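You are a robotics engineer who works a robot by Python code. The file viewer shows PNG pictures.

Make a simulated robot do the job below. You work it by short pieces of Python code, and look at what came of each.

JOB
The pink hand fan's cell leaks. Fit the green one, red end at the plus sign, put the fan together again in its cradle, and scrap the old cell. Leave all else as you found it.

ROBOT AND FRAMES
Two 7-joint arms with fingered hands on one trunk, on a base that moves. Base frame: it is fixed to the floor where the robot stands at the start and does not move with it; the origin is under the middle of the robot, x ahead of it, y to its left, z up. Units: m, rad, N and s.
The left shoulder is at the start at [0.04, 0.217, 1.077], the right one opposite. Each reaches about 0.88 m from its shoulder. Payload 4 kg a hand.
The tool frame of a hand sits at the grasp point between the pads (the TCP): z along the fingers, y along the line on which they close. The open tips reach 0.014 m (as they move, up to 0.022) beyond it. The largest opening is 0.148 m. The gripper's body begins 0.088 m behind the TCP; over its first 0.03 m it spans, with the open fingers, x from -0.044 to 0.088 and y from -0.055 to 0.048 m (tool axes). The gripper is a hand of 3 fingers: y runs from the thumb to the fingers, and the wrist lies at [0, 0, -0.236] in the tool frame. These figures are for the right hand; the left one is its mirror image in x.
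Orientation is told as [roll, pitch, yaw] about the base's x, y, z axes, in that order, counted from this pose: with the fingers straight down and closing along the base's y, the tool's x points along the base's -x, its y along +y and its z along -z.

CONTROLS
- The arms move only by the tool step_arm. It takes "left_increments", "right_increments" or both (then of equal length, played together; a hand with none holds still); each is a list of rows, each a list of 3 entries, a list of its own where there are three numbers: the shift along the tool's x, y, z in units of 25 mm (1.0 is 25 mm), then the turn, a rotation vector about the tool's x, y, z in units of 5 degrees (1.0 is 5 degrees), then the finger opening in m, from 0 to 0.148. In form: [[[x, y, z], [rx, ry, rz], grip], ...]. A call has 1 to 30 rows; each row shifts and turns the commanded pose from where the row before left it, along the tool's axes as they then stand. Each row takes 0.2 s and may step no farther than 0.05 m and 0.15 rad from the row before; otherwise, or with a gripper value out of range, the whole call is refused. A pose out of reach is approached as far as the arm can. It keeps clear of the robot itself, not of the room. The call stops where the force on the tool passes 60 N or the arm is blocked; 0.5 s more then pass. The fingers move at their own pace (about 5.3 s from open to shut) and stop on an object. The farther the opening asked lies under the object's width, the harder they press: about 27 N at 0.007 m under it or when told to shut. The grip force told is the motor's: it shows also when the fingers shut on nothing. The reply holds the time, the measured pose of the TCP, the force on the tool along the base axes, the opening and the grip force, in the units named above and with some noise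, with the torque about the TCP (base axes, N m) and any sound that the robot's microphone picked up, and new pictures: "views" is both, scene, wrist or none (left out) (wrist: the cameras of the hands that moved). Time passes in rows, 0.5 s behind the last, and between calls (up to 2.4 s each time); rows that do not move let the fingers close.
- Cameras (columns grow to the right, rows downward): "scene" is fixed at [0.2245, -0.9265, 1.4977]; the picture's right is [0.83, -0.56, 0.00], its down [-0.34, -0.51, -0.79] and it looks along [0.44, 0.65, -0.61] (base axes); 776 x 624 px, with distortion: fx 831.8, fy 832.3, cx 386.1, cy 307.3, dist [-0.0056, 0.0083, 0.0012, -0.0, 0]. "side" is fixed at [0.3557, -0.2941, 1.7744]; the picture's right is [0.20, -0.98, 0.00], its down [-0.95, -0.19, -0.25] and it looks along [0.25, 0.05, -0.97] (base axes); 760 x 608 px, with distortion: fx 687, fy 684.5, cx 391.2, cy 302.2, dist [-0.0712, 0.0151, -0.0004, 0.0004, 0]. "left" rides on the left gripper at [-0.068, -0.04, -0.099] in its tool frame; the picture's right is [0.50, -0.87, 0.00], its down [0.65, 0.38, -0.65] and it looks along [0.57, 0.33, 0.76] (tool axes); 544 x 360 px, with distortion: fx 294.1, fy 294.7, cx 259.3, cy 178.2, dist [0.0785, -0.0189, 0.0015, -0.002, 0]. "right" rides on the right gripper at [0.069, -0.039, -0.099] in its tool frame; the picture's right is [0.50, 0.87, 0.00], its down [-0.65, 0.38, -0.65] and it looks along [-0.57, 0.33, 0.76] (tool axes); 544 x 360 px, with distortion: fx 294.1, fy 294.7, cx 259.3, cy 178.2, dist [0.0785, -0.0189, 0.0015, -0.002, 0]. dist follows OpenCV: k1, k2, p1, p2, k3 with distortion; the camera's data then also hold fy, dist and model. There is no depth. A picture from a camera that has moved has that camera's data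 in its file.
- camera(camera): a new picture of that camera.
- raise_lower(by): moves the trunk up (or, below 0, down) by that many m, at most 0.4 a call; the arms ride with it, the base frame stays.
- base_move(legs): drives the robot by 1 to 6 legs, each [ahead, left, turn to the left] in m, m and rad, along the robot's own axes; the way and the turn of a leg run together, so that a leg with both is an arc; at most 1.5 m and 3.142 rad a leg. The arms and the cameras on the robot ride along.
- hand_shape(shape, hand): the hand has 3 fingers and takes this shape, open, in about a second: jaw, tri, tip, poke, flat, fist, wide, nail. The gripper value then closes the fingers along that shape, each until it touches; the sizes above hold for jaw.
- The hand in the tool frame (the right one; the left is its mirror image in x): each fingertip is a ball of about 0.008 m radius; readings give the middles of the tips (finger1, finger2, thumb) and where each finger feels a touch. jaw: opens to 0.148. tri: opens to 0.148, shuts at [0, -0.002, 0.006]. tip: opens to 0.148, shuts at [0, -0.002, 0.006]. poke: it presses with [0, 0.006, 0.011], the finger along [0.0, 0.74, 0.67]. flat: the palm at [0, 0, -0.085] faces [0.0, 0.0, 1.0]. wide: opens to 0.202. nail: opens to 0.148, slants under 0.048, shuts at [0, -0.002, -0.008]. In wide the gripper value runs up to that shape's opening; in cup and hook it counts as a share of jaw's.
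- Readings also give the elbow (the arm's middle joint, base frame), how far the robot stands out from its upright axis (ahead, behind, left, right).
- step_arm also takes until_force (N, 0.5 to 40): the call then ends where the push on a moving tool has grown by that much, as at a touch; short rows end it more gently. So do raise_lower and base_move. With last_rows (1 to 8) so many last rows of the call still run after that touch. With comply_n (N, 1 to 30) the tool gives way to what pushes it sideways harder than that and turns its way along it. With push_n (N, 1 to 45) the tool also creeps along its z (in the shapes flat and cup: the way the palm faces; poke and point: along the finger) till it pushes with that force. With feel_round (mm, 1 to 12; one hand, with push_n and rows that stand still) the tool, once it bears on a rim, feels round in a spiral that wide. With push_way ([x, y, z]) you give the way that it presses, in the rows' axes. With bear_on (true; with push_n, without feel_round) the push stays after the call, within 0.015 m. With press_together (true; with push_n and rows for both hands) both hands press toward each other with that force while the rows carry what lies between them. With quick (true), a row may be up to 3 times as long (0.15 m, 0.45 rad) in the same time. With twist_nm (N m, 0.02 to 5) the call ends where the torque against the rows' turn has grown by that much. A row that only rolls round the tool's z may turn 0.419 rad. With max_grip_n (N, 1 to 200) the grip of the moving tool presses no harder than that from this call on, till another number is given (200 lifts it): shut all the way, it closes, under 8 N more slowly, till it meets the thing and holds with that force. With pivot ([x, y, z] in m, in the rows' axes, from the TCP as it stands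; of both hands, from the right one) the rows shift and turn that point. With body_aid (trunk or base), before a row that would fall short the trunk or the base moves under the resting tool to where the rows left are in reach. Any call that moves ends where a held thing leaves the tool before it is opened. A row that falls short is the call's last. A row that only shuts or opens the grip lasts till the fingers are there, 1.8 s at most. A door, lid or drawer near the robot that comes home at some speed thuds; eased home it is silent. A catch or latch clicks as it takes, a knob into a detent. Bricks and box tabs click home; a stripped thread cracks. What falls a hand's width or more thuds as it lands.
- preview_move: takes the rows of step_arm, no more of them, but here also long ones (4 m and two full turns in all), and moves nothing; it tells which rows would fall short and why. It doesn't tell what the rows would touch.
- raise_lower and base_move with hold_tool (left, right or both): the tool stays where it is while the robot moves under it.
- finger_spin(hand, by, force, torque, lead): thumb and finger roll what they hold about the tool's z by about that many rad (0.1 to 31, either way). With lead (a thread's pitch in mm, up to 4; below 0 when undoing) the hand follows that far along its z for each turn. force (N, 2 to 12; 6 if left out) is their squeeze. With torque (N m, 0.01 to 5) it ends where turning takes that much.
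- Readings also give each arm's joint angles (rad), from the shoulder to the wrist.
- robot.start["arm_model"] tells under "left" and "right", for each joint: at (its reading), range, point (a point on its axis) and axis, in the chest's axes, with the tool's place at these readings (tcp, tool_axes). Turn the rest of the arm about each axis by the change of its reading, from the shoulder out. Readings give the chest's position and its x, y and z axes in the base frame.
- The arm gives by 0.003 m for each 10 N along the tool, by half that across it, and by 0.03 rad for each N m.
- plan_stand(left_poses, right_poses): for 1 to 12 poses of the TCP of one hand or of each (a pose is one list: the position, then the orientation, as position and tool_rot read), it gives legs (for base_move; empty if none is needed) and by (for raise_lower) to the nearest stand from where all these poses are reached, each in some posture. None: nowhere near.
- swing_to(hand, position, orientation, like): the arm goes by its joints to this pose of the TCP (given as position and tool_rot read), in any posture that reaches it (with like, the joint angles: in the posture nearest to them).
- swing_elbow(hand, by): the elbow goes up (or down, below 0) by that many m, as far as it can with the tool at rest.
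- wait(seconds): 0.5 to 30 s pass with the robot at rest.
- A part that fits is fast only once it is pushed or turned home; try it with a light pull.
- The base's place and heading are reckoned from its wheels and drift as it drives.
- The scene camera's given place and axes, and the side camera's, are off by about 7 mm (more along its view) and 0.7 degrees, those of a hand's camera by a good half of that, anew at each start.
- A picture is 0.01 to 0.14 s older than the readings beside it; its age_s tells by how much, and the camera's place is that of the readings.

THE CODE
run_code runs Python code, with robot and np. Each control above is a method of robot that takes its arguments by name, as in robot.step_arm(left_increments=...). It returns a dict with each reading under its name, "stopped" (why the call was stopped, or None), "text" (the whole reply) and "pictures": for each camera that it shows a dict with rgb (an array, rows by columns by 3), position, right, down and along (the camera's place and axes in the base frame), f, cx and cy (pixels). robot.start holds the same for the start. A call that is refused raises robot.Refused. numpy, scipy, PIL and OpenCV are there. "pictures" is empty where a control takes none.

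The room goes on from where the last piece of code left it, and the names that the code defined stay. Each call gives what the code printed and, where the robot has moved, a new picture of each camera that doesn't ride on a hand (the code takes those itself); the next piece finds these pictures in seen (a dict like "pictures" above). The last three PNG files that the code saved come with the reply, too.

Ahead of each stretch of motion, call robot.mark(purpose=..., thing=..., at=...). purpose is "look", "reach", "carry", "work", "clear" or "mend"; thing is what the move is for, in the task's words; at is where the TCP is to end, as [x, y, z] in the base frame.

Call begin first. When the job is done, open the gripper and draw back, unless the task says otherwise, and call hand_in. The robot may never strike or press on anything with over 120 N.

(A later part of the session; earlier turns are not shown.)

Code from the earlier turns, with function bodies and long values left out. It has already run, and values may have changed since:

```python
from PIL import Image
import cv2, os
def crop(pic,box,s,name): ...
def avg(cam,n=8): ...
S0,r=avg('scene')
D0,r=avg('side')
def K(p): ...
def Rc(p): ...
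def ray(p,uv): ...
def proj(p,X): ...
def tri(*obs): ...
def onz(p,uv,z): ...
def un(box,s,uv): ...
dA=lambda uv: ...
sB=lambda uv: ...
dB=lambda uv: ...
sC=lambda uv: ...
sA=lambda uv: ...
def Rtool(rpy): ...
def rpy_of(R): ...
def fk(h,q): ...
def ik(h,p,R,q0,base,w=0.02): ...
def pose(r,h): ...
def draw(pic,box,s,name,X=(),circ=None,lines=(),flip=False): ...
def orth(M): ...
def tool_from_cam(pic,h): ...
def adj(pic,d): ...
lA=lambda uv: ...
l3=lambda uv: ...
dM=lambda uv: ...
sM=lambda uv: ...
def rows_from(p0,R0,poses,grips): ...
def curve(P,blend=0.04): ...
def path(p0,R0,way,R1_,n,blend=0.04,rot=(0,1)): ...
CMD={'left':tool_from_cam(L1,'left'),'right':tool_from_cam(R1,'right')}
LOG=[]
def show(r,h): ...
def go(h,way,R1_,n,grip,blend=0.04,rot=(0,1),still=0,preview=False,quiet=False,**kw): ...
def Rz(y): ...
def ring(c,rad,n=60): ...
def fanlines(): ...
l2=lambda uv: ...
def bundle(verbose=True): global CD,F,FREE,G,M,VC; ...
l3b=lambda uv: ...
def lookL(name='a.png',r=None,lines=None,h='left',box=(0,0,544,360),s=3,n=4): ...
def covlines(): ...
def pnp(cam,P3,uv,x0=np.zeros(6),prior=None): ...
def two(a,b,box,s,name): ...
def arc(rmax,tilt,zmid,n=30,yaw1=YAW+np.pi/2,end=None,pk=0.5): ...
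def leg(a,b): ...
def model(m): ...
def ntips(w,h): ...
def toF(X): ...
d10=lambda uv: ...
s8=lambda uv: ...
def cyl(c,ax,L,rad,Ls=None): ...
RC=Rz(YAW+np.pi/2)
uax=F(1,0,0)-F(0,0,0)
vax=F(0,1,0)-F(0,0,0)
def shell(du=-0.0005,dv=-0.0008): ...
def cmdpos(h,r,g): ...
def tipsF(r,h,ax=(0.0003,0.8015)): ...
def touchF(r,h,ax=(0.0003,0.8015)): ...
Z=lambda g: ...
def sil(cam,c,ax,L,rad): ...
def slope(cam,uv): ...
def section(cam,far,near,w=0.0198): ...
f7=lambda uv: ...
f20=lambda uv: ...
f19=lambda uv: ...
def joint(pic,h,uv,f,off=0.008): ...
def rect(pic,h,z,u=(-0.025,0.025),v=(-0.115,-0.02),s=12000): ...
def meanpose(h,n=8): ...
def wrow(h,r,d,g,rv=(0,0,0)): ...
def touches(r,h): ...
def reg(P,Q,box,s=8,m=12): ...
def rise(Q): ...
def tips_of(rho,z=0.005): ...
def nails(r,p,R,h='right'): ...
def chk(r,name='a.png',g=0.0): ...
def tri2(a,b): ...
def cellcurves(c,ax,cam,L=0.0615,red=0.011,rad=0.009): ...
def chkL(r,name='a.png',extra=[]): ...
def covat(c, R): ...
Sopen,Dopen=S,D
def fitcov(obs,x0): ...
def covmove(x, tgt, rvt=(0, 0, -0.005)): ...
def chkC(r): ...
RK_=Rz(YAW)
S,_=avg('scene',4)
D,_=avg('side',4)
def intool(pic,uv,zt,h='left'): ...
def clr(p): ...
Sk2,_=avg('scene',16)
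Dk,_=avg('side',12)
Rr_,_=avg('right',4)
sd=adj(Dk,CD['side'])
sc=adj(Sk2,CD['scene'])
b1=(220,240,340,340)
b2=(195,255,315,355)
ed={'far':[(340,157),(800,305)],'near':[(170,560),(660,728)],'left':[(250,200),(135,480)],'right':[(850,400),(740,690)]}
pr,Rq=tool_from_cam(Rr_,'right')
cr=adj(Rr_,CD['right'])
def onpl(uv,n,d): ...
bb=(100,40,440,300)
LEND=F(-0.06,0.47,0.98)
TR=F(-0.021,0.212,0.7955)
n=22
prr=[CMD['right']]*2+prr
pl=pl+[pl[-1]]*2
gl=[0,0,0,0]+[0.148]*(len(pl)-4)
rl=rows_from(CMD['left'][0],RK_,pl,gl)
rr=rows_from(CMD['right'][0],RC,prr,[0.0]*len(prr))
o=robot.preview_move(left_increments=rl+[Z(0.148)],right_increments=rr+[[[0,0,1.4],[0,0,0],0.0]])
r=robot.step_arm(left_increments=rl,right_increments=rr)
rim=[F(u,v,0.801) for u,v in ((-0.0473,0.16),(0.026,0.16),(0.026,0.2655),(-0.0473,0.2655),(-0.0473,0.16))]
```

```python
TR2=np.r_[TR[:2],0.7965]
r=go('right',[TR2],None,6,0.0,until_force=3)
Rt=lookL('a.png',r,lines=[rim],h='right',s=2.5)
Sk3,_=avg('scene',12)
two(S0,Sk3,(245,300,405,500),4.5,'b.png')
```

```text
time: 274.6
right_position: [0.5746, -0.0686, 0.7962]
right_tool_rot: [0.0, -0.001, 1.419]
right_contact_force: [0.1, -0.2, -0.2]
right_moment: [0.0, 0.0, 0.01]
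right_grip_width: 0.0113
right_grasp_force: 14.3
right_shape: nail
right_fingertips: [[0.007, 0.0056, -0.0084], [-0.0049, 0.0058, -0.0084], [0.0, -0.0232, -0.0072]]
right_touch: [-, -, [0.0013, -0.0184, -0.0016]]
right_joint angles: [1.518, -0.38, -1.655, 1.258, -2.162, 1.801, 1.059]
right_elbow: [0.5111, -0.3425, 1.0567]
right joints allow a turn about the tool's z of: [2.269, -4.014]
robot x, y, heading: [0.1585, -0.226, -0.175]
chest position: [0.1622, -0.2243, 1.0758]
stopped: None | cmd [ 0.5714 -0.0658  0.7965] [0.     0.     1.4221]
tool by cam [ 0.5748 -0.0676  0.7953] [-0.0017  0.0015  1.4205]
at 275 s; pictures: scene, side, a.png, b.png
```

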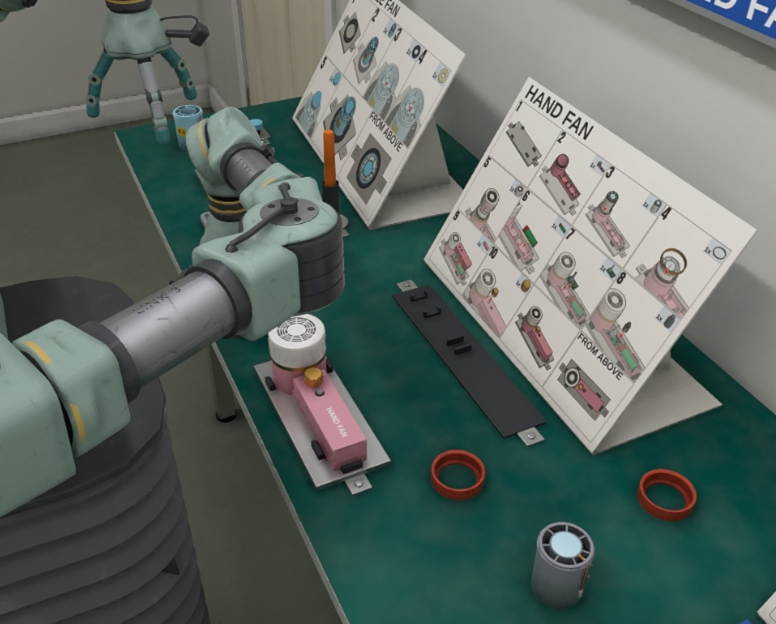

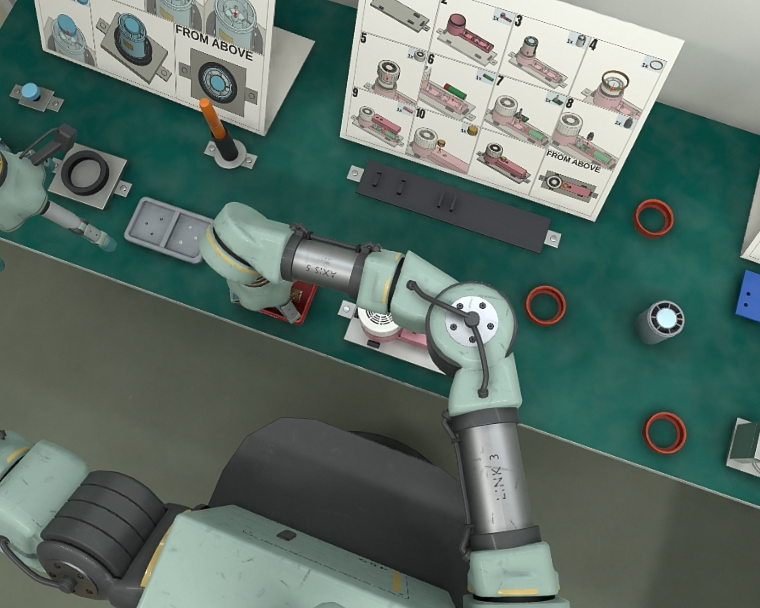

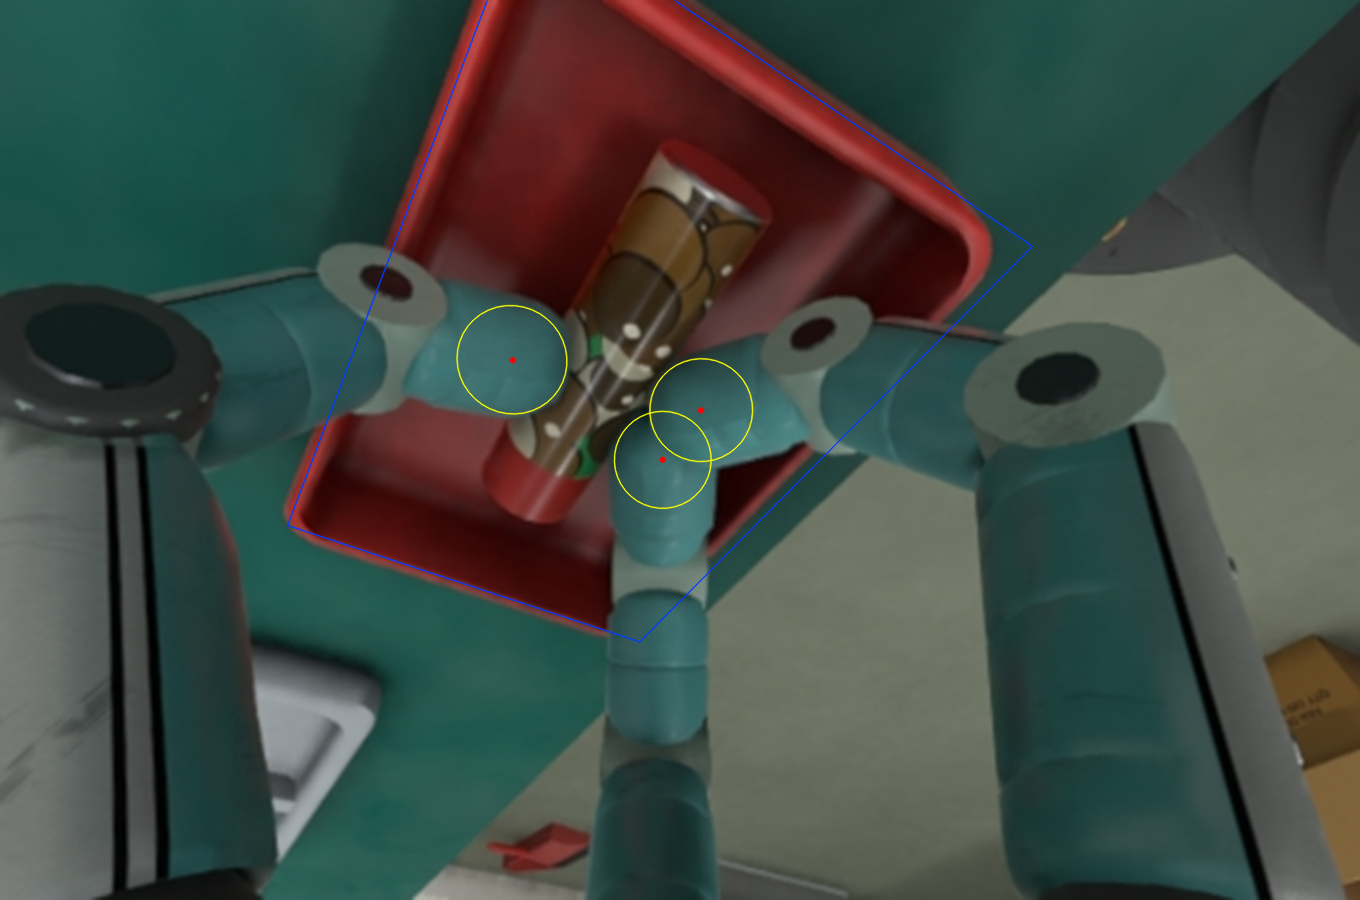

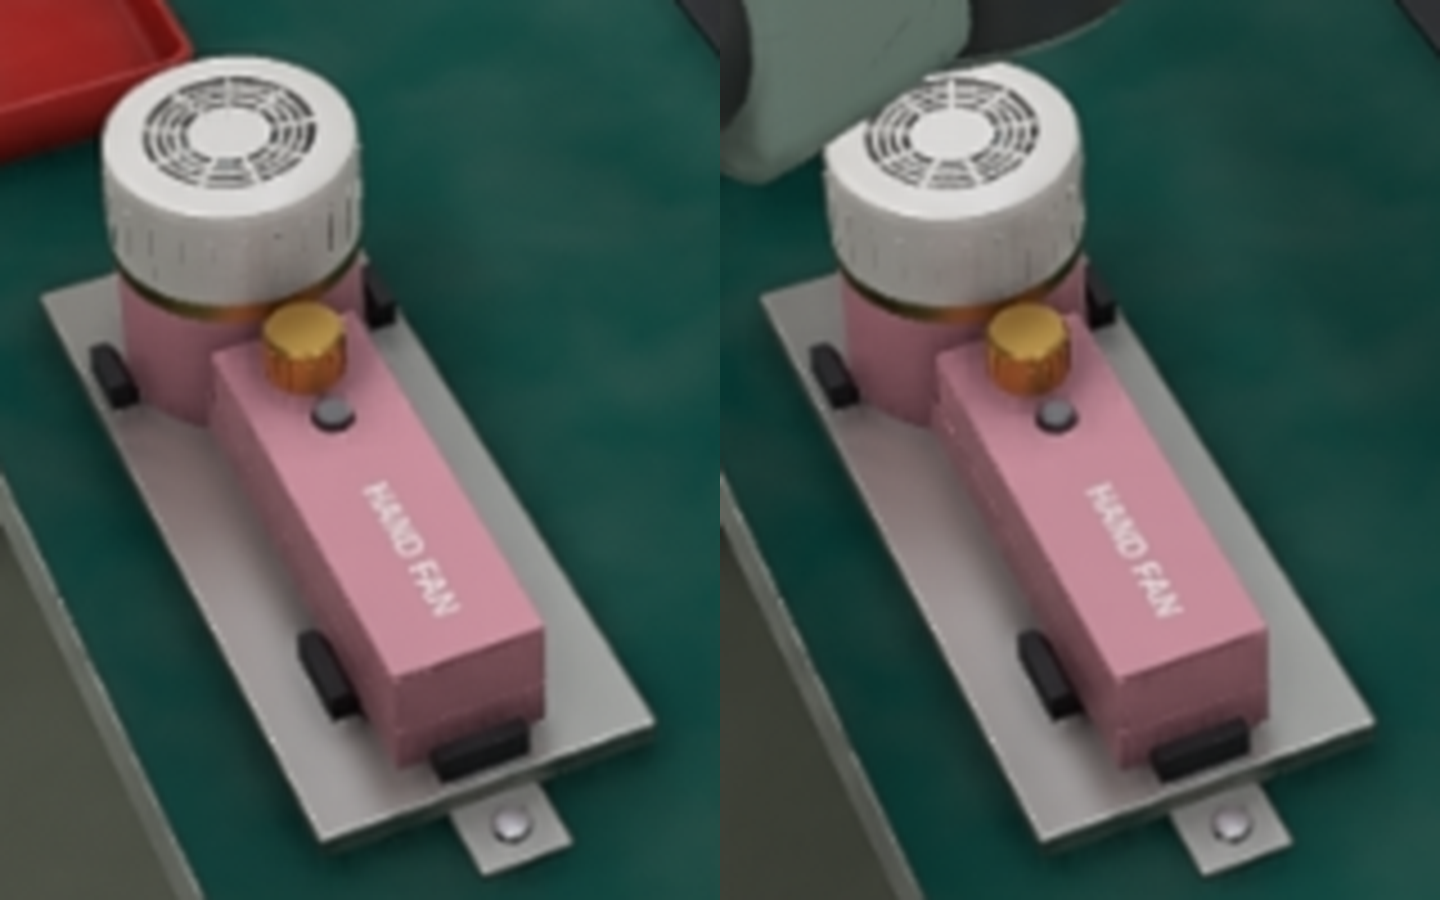

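```python
def rect(pic,cam,c,z,half=0.04,N=480):
    q=adj(pic,CD[cam]); g=np.linspace(-half,half,N)
    Vv,Uu=np.meshgrid(-g,-g)
    X=F(c[0],c[1],z)+Uu.reshape(-1,1)*uax+Vv.reshape(-1,1)*vax
    uv=proj(q,X).astype(np.float32).reshape(N,N,2)
    return cv2.remap(pic['rgb'],uv[...,0],uv[...,1],cv2.INTER_CUBIC)
names=[k for k,v in globals().items() if isinstance(v,dict) and 'rgb' in v]
scn=[k for k in names if globals()[k]['rgb'].shape[1]==776]; sdn=[k for k in names if globals()[k]['rgb'].shape[1]==760]
print(scn,sdn)
a=[rect(S0,'scene',(0,0.0497),0.8625),rect(S,'scene',(0,0.0497),0.8625),rect(Sk3,'scene',(0,0.0497),0.8625)]
b=[rect(D0,'side',(0,0.0497),0.8625),rect(D,'side',(0,0.0497),0.8625),rect(Dopen,'side',(0,0.0497),0.8625)]
Image.fromarray(np.vstack([np.hstack(a),np.hstack(b)])).save('a.png')
```

```text
['S0', 'S1', 'S2', 'S6', 'S11', 'S21', 'Sc', 'S', 'Sa', 'Sopen', 'Sk', 'sc', 'Sk2', 'Sk3'] ['D0', 'D1', 'D11', 'D21', 'Dc', 'sd', 'D', 'Dp', 'Da', 'Dopen', 'Dk']
at 275 s; pictures: a.png
```

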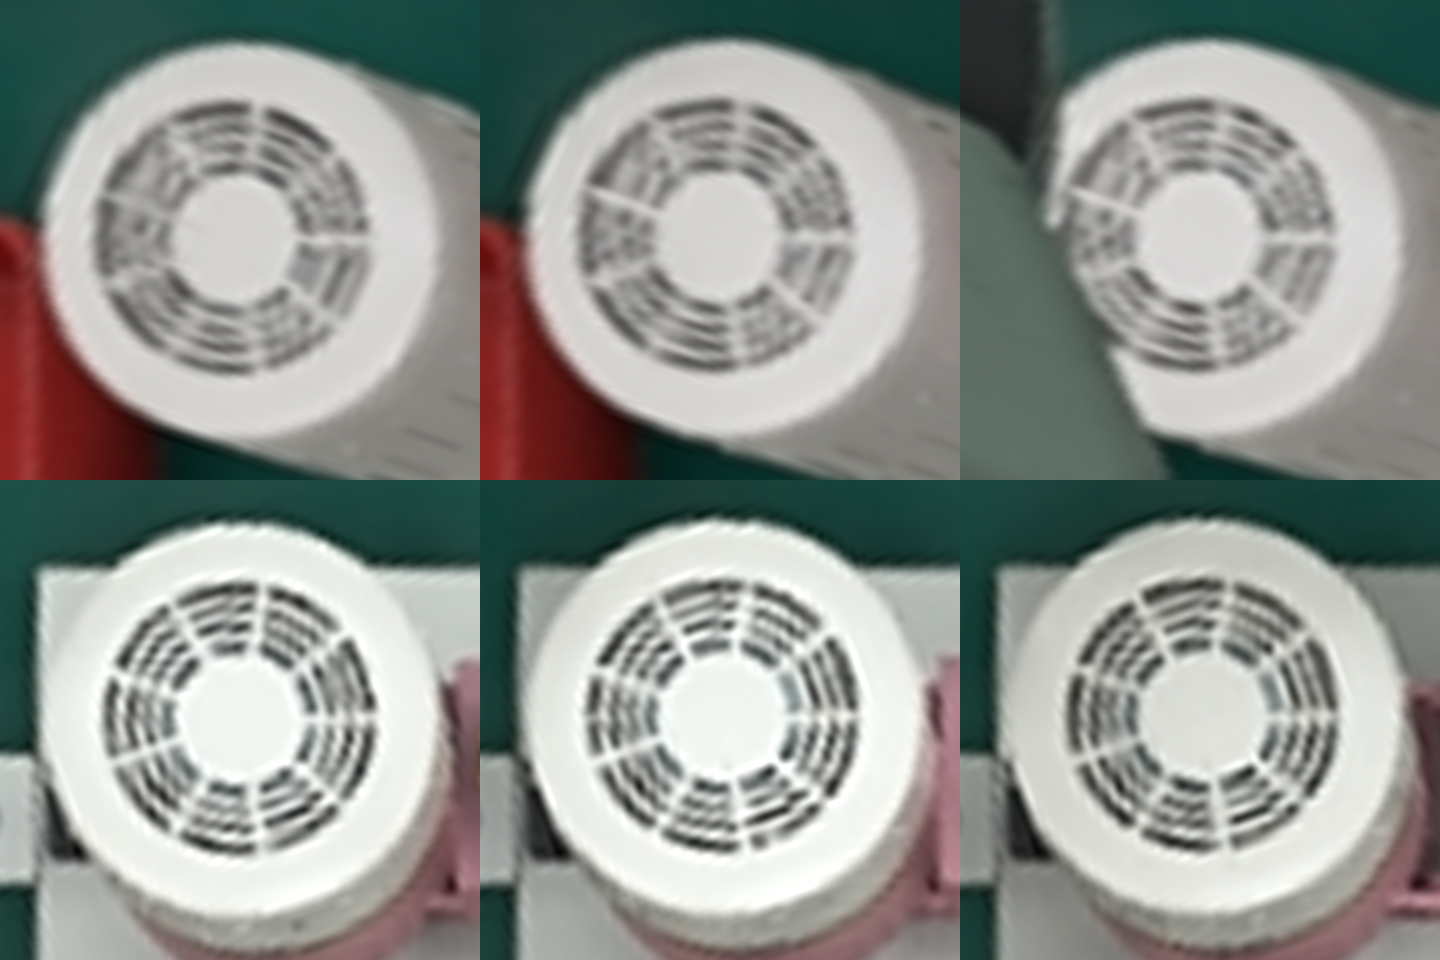

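```python
REND=F(-0.08,-0.22,0.98)
robot.mark(purpose='clear',thing='old cell',at=[float(x) for x in REND])
r=go('right',[TR2-[0,0,0.0012]],None,1,0.035,still=3)
Rt=lookL('a.png',r,lines=[rim],h='right',s=2.5)
```

```text
time: 276.0
right_position: [0.5749, -0.0664, 0.7968]
right_tool_rot: [-0.007, -0.002, 1.42]
right_contact_force: [0.4, -0.4, 5.8]
right_mean force: [-1.81, 0.17, 3.21]
right_moment: [-0.03, -0.25, 0.01]
right_grip_width: 0.0424
right_grasp_force: 0.2
right_shape: nail
right_fingertips: [[0.0208, 0.0129, -0.0083], [-0.0221, 0.0132, -0.0088], [0.0003, -0.0295, -0.0093]]
right_touch: [-, -, [0.0, -0.0444, -0.005]]
right_joint angles: [1.52, -0.382, -1.656, 1.26, -2.168, 1.798, 1.065]
right_elbow: [0.5141, -0.3432, 1.0574]
right joints allow a turn about the tool's z of: [2.269, -4.014]
robot x, y, heading: [0.1584, -0.226, -0.175]
chest position: [0.1625, -0.2238, 1.0752]
stopped: None | cmd [ 0.5714 -0.0658  0.7953] [0.     0.     1.4221]
tool by cam [ 0.5741 -0.0677  0.7965] [-0.0049  0.0017  1.4199]
at 277 s; pictures: scene, side, a.png
```

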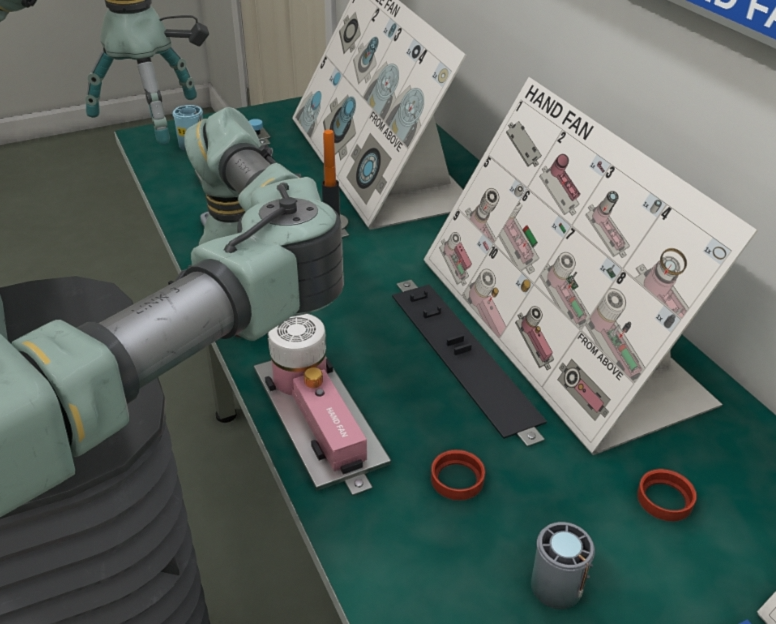

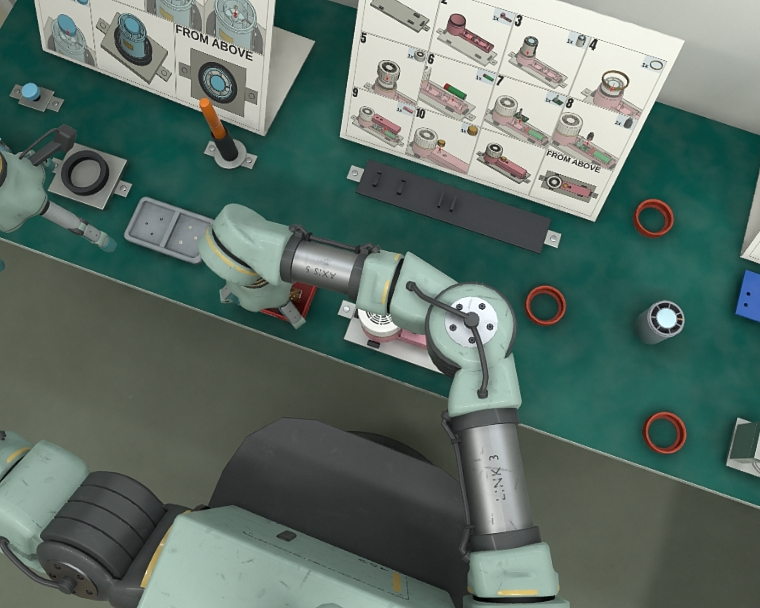

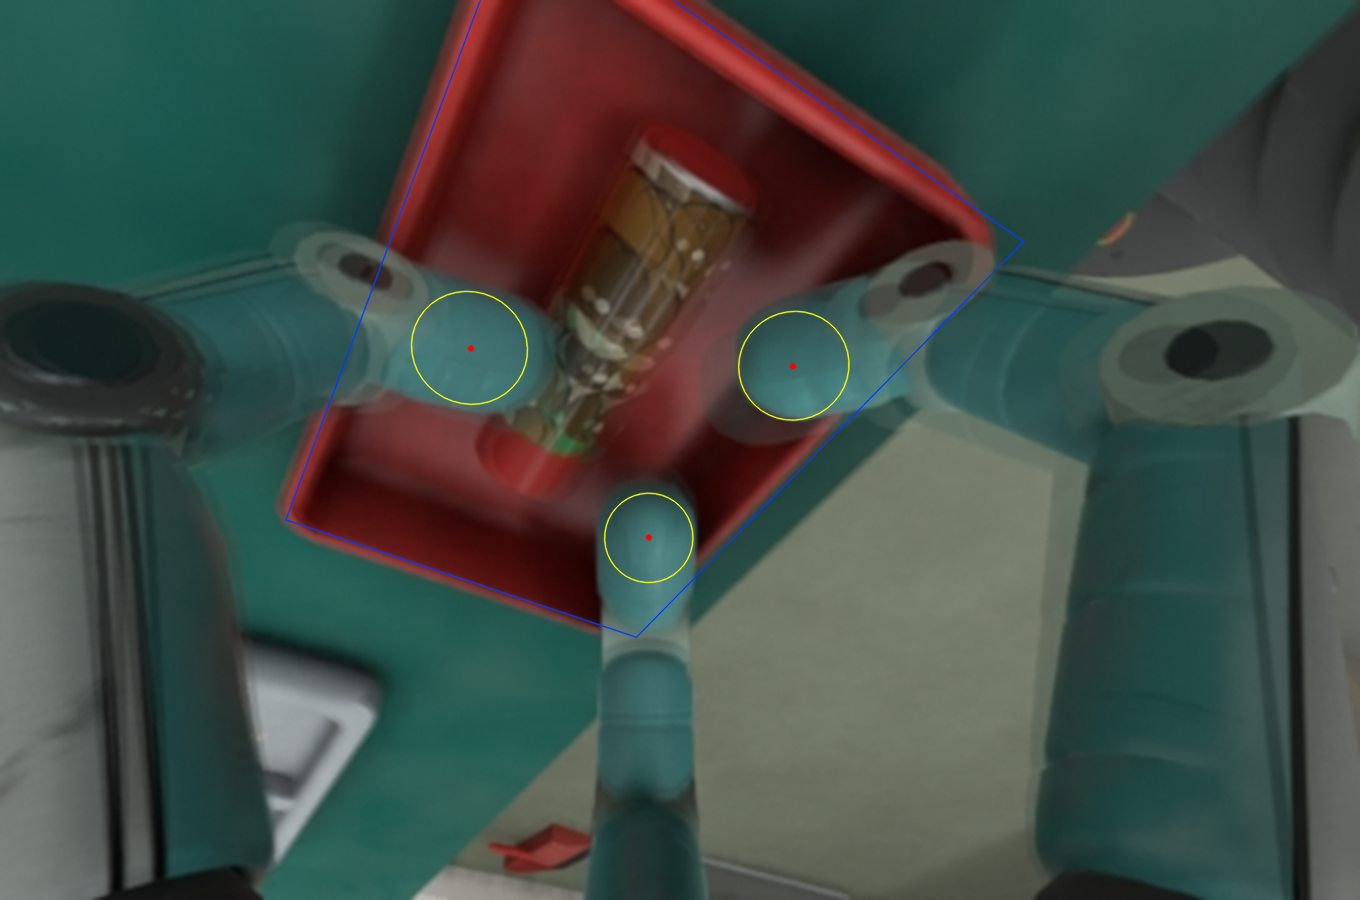

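```python
n=19
r=go('right',[np.r_[TR[:2],0.88],F(-0.045,0.11,0.945),REND],None,n,[0.035]*4+[0.148]*(n-4),blend=0.04)
print(r['text'])
SE,_=avg('scene',12);DE,_=avg('side',12)
two(S0,SE,(100,80,776,624),1.3,'a.png');two(D0,DE,(0,60,760,500),1.2,'b.png');two(D0,DE,(220,230,530,400),3,'c.png')
```

```text
time: 281.8
right_position: [0.4497, -0.4843, 0.9791]
right_tool_rot: [0.001, 0.0, 1.42]
right_contact_force: [-0.8, 0.4, 0.3]
right_moment: [0.03, 0.0, -0.02]
right_grip_width: 0.1471
right_grasp_force: 0.0
right_shape: nail
right_fingertips: [[0.0707, 0.0418, 0.0063], [-0.0713, 0.0413, 0.0063], [0.0004, -0.0817, 0.0065]]
right_joint angles: [1.897, 0.864, -1.396, 2.323, -1.864, 2.136, 0.752]
right_elbow: [0.3566, -0.7396, 1.1613]
right joints allow a turn about the tool's z of: [2.618, -3.665]
robot x, y, heading: [0.1585, -0.226, -0.175]
chest position: [0.1632, -0.2269, 1.0733]
stopped: None | cmd [ 0.4491 -0.4843  0.98  ] [0.     0.     1.4221]
time: 281.8
left_position: [0.5713, 0.1954, 0.9774]
left_tool_rot: [0.003, -0.001, -0.145]
left_contact_force: [-0.6, -0.5, 0.0]
left_moment: [0.0, -0.03, 0.03]
left_grip_width: 0.1475
left_grasp_force: 0.0
left_shape: jaw
left_fingertips: [[-0.0713, 0.0412, 0.0069], [0.0714, 0.0403, 0.0063], [0.0002, -0.0824, 0.0054]]
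left_joint angles: [2.484, 1.485, -2.063, 1.939, -2.337, 2.505, -2.056]
left_elbow: [0.3436, 0.3246, 1.1087]
right_position: [0.4497, -0.4843, 0.9791]
right_tool_rot: [0.001, 0.0, 1.42]
right_contact_force: [-0.8, 0.4, 0.3]
right_moment: [0.03, 0.0, -0.02]
right_grip_width: 0.1471
right_grasp_force: 0.0
right_shape: nail
right_fingertips: [[0.0707, 0.0418, 0.0063], [-0.0713, 0.0413, 0.0063], [0.0004, -0.0817, 0.0065]]
right_joint angles: [1.897, 0.864, -1.396, 2.323, -1.864, 2.136, 0.752]
right_elbow: [0.3566, -0.7396, 1.1613]
right joints allow a turn about the tool's z of: [2.618, -3.665]
trunk travel left (down, up): [-0.244, 0.262]
robot x, y, heading: [0.1585, -0.226, -0.175]
stands out: [0.428, 0.276, 0.645, 0.542]
chest position: [0.1632, -0.2269, 1.0733]
chest axes: [[0.9849, -0.1731, -0.0031], [0.1731, 0.9849, -0.0009], [0.0032, 0.0003, 1.0]]
at 282 s; pictures: scene, side, a.png, b.png, c.png
```

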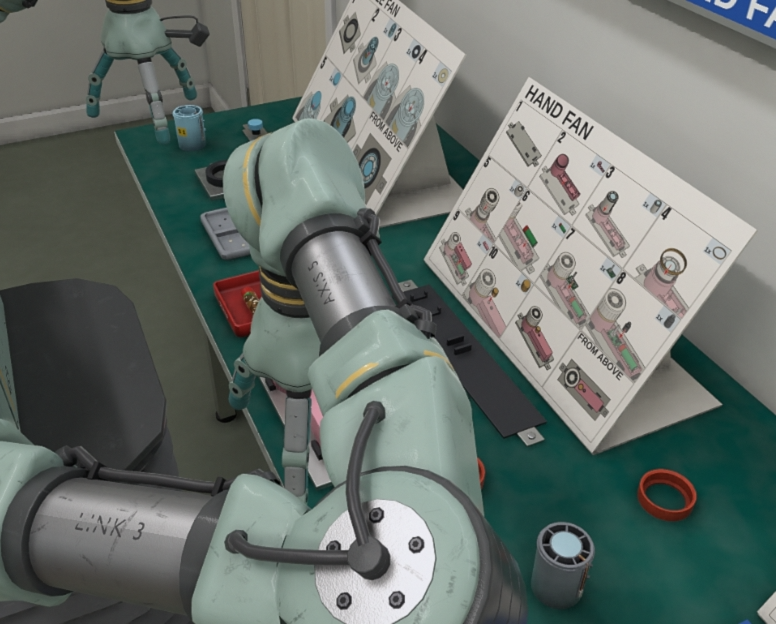

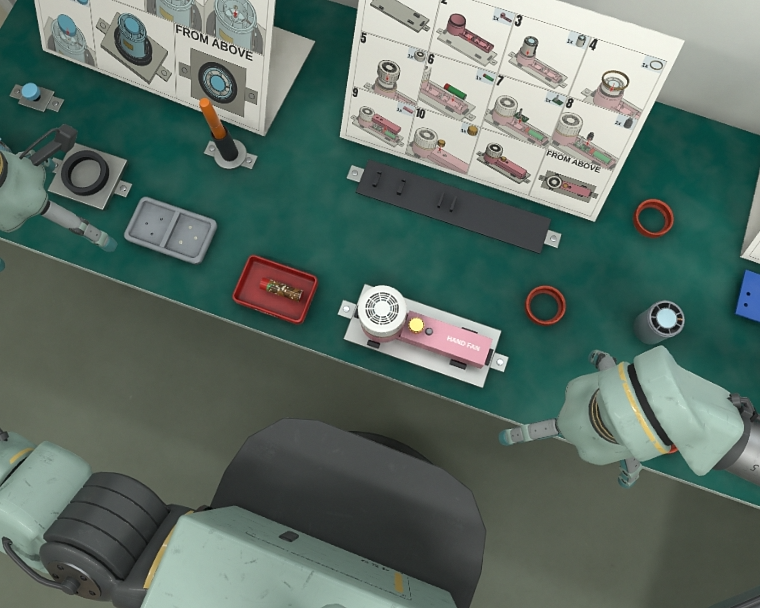

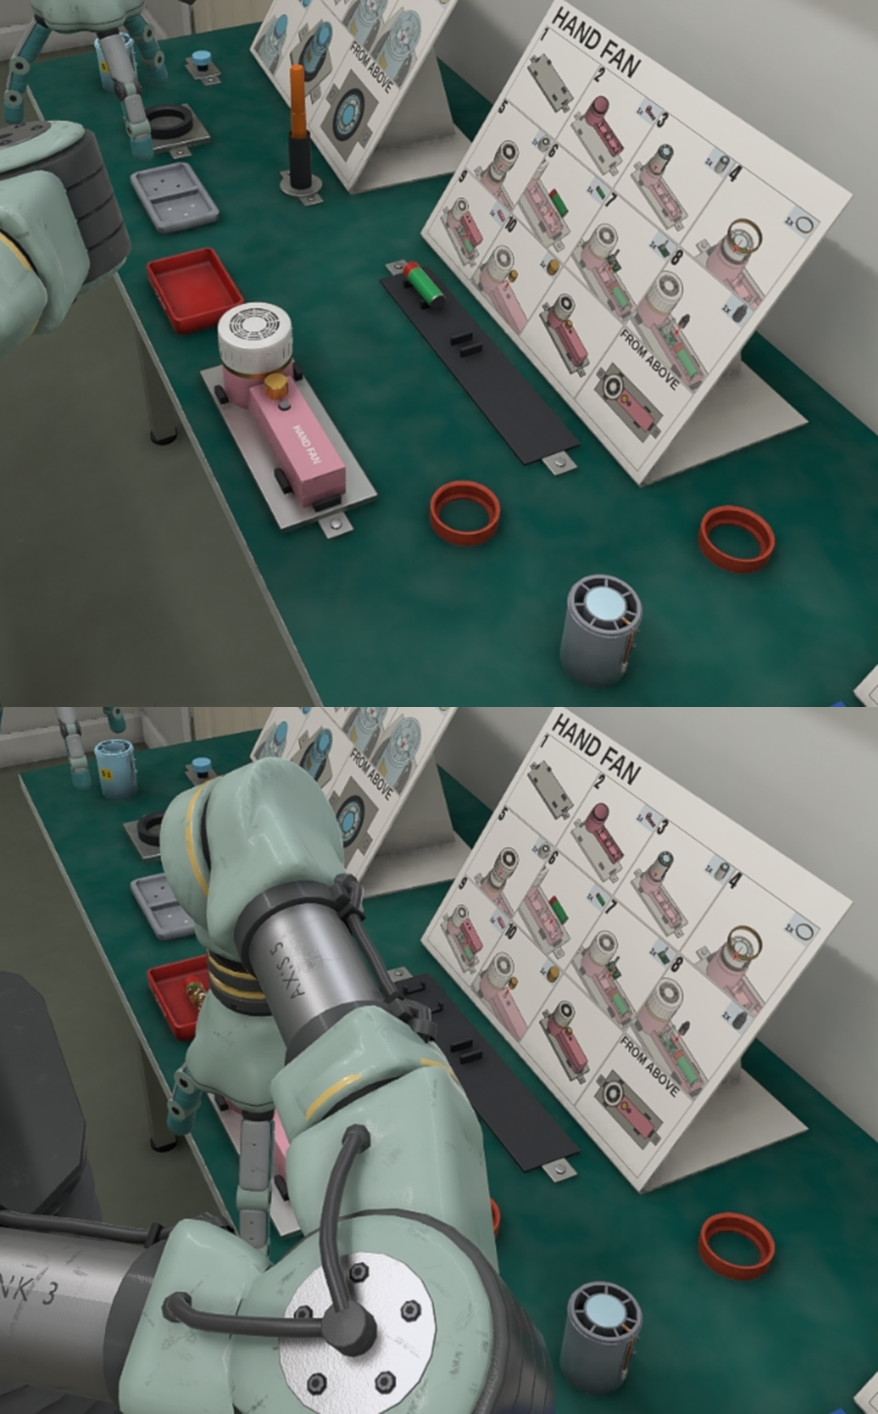

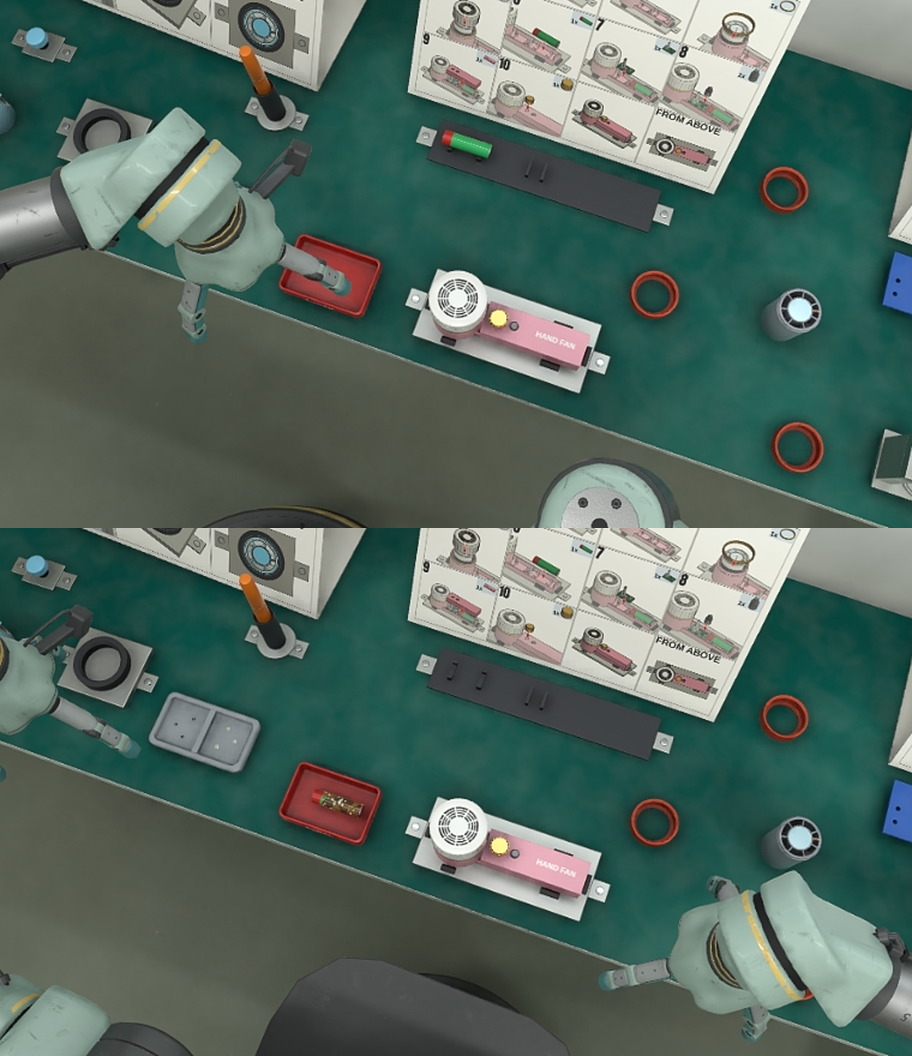

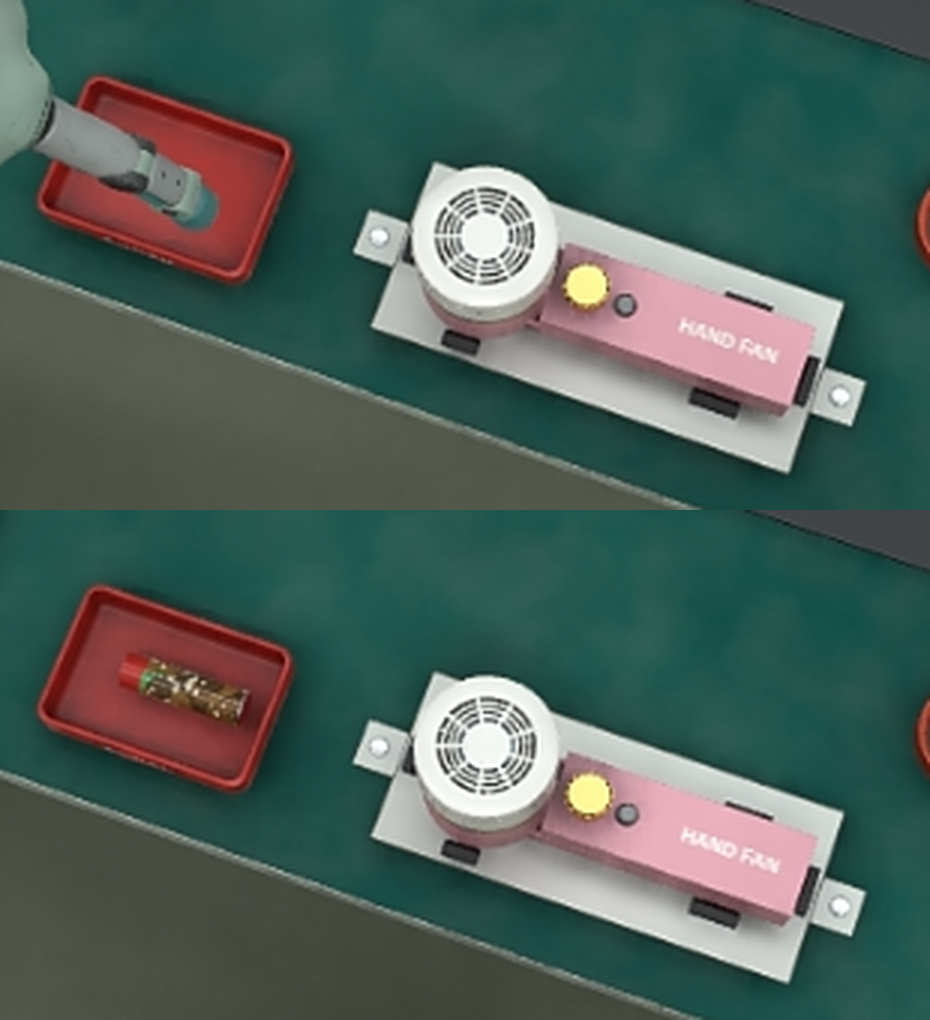

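Request:
hand_in()

```text
Handed in.
```

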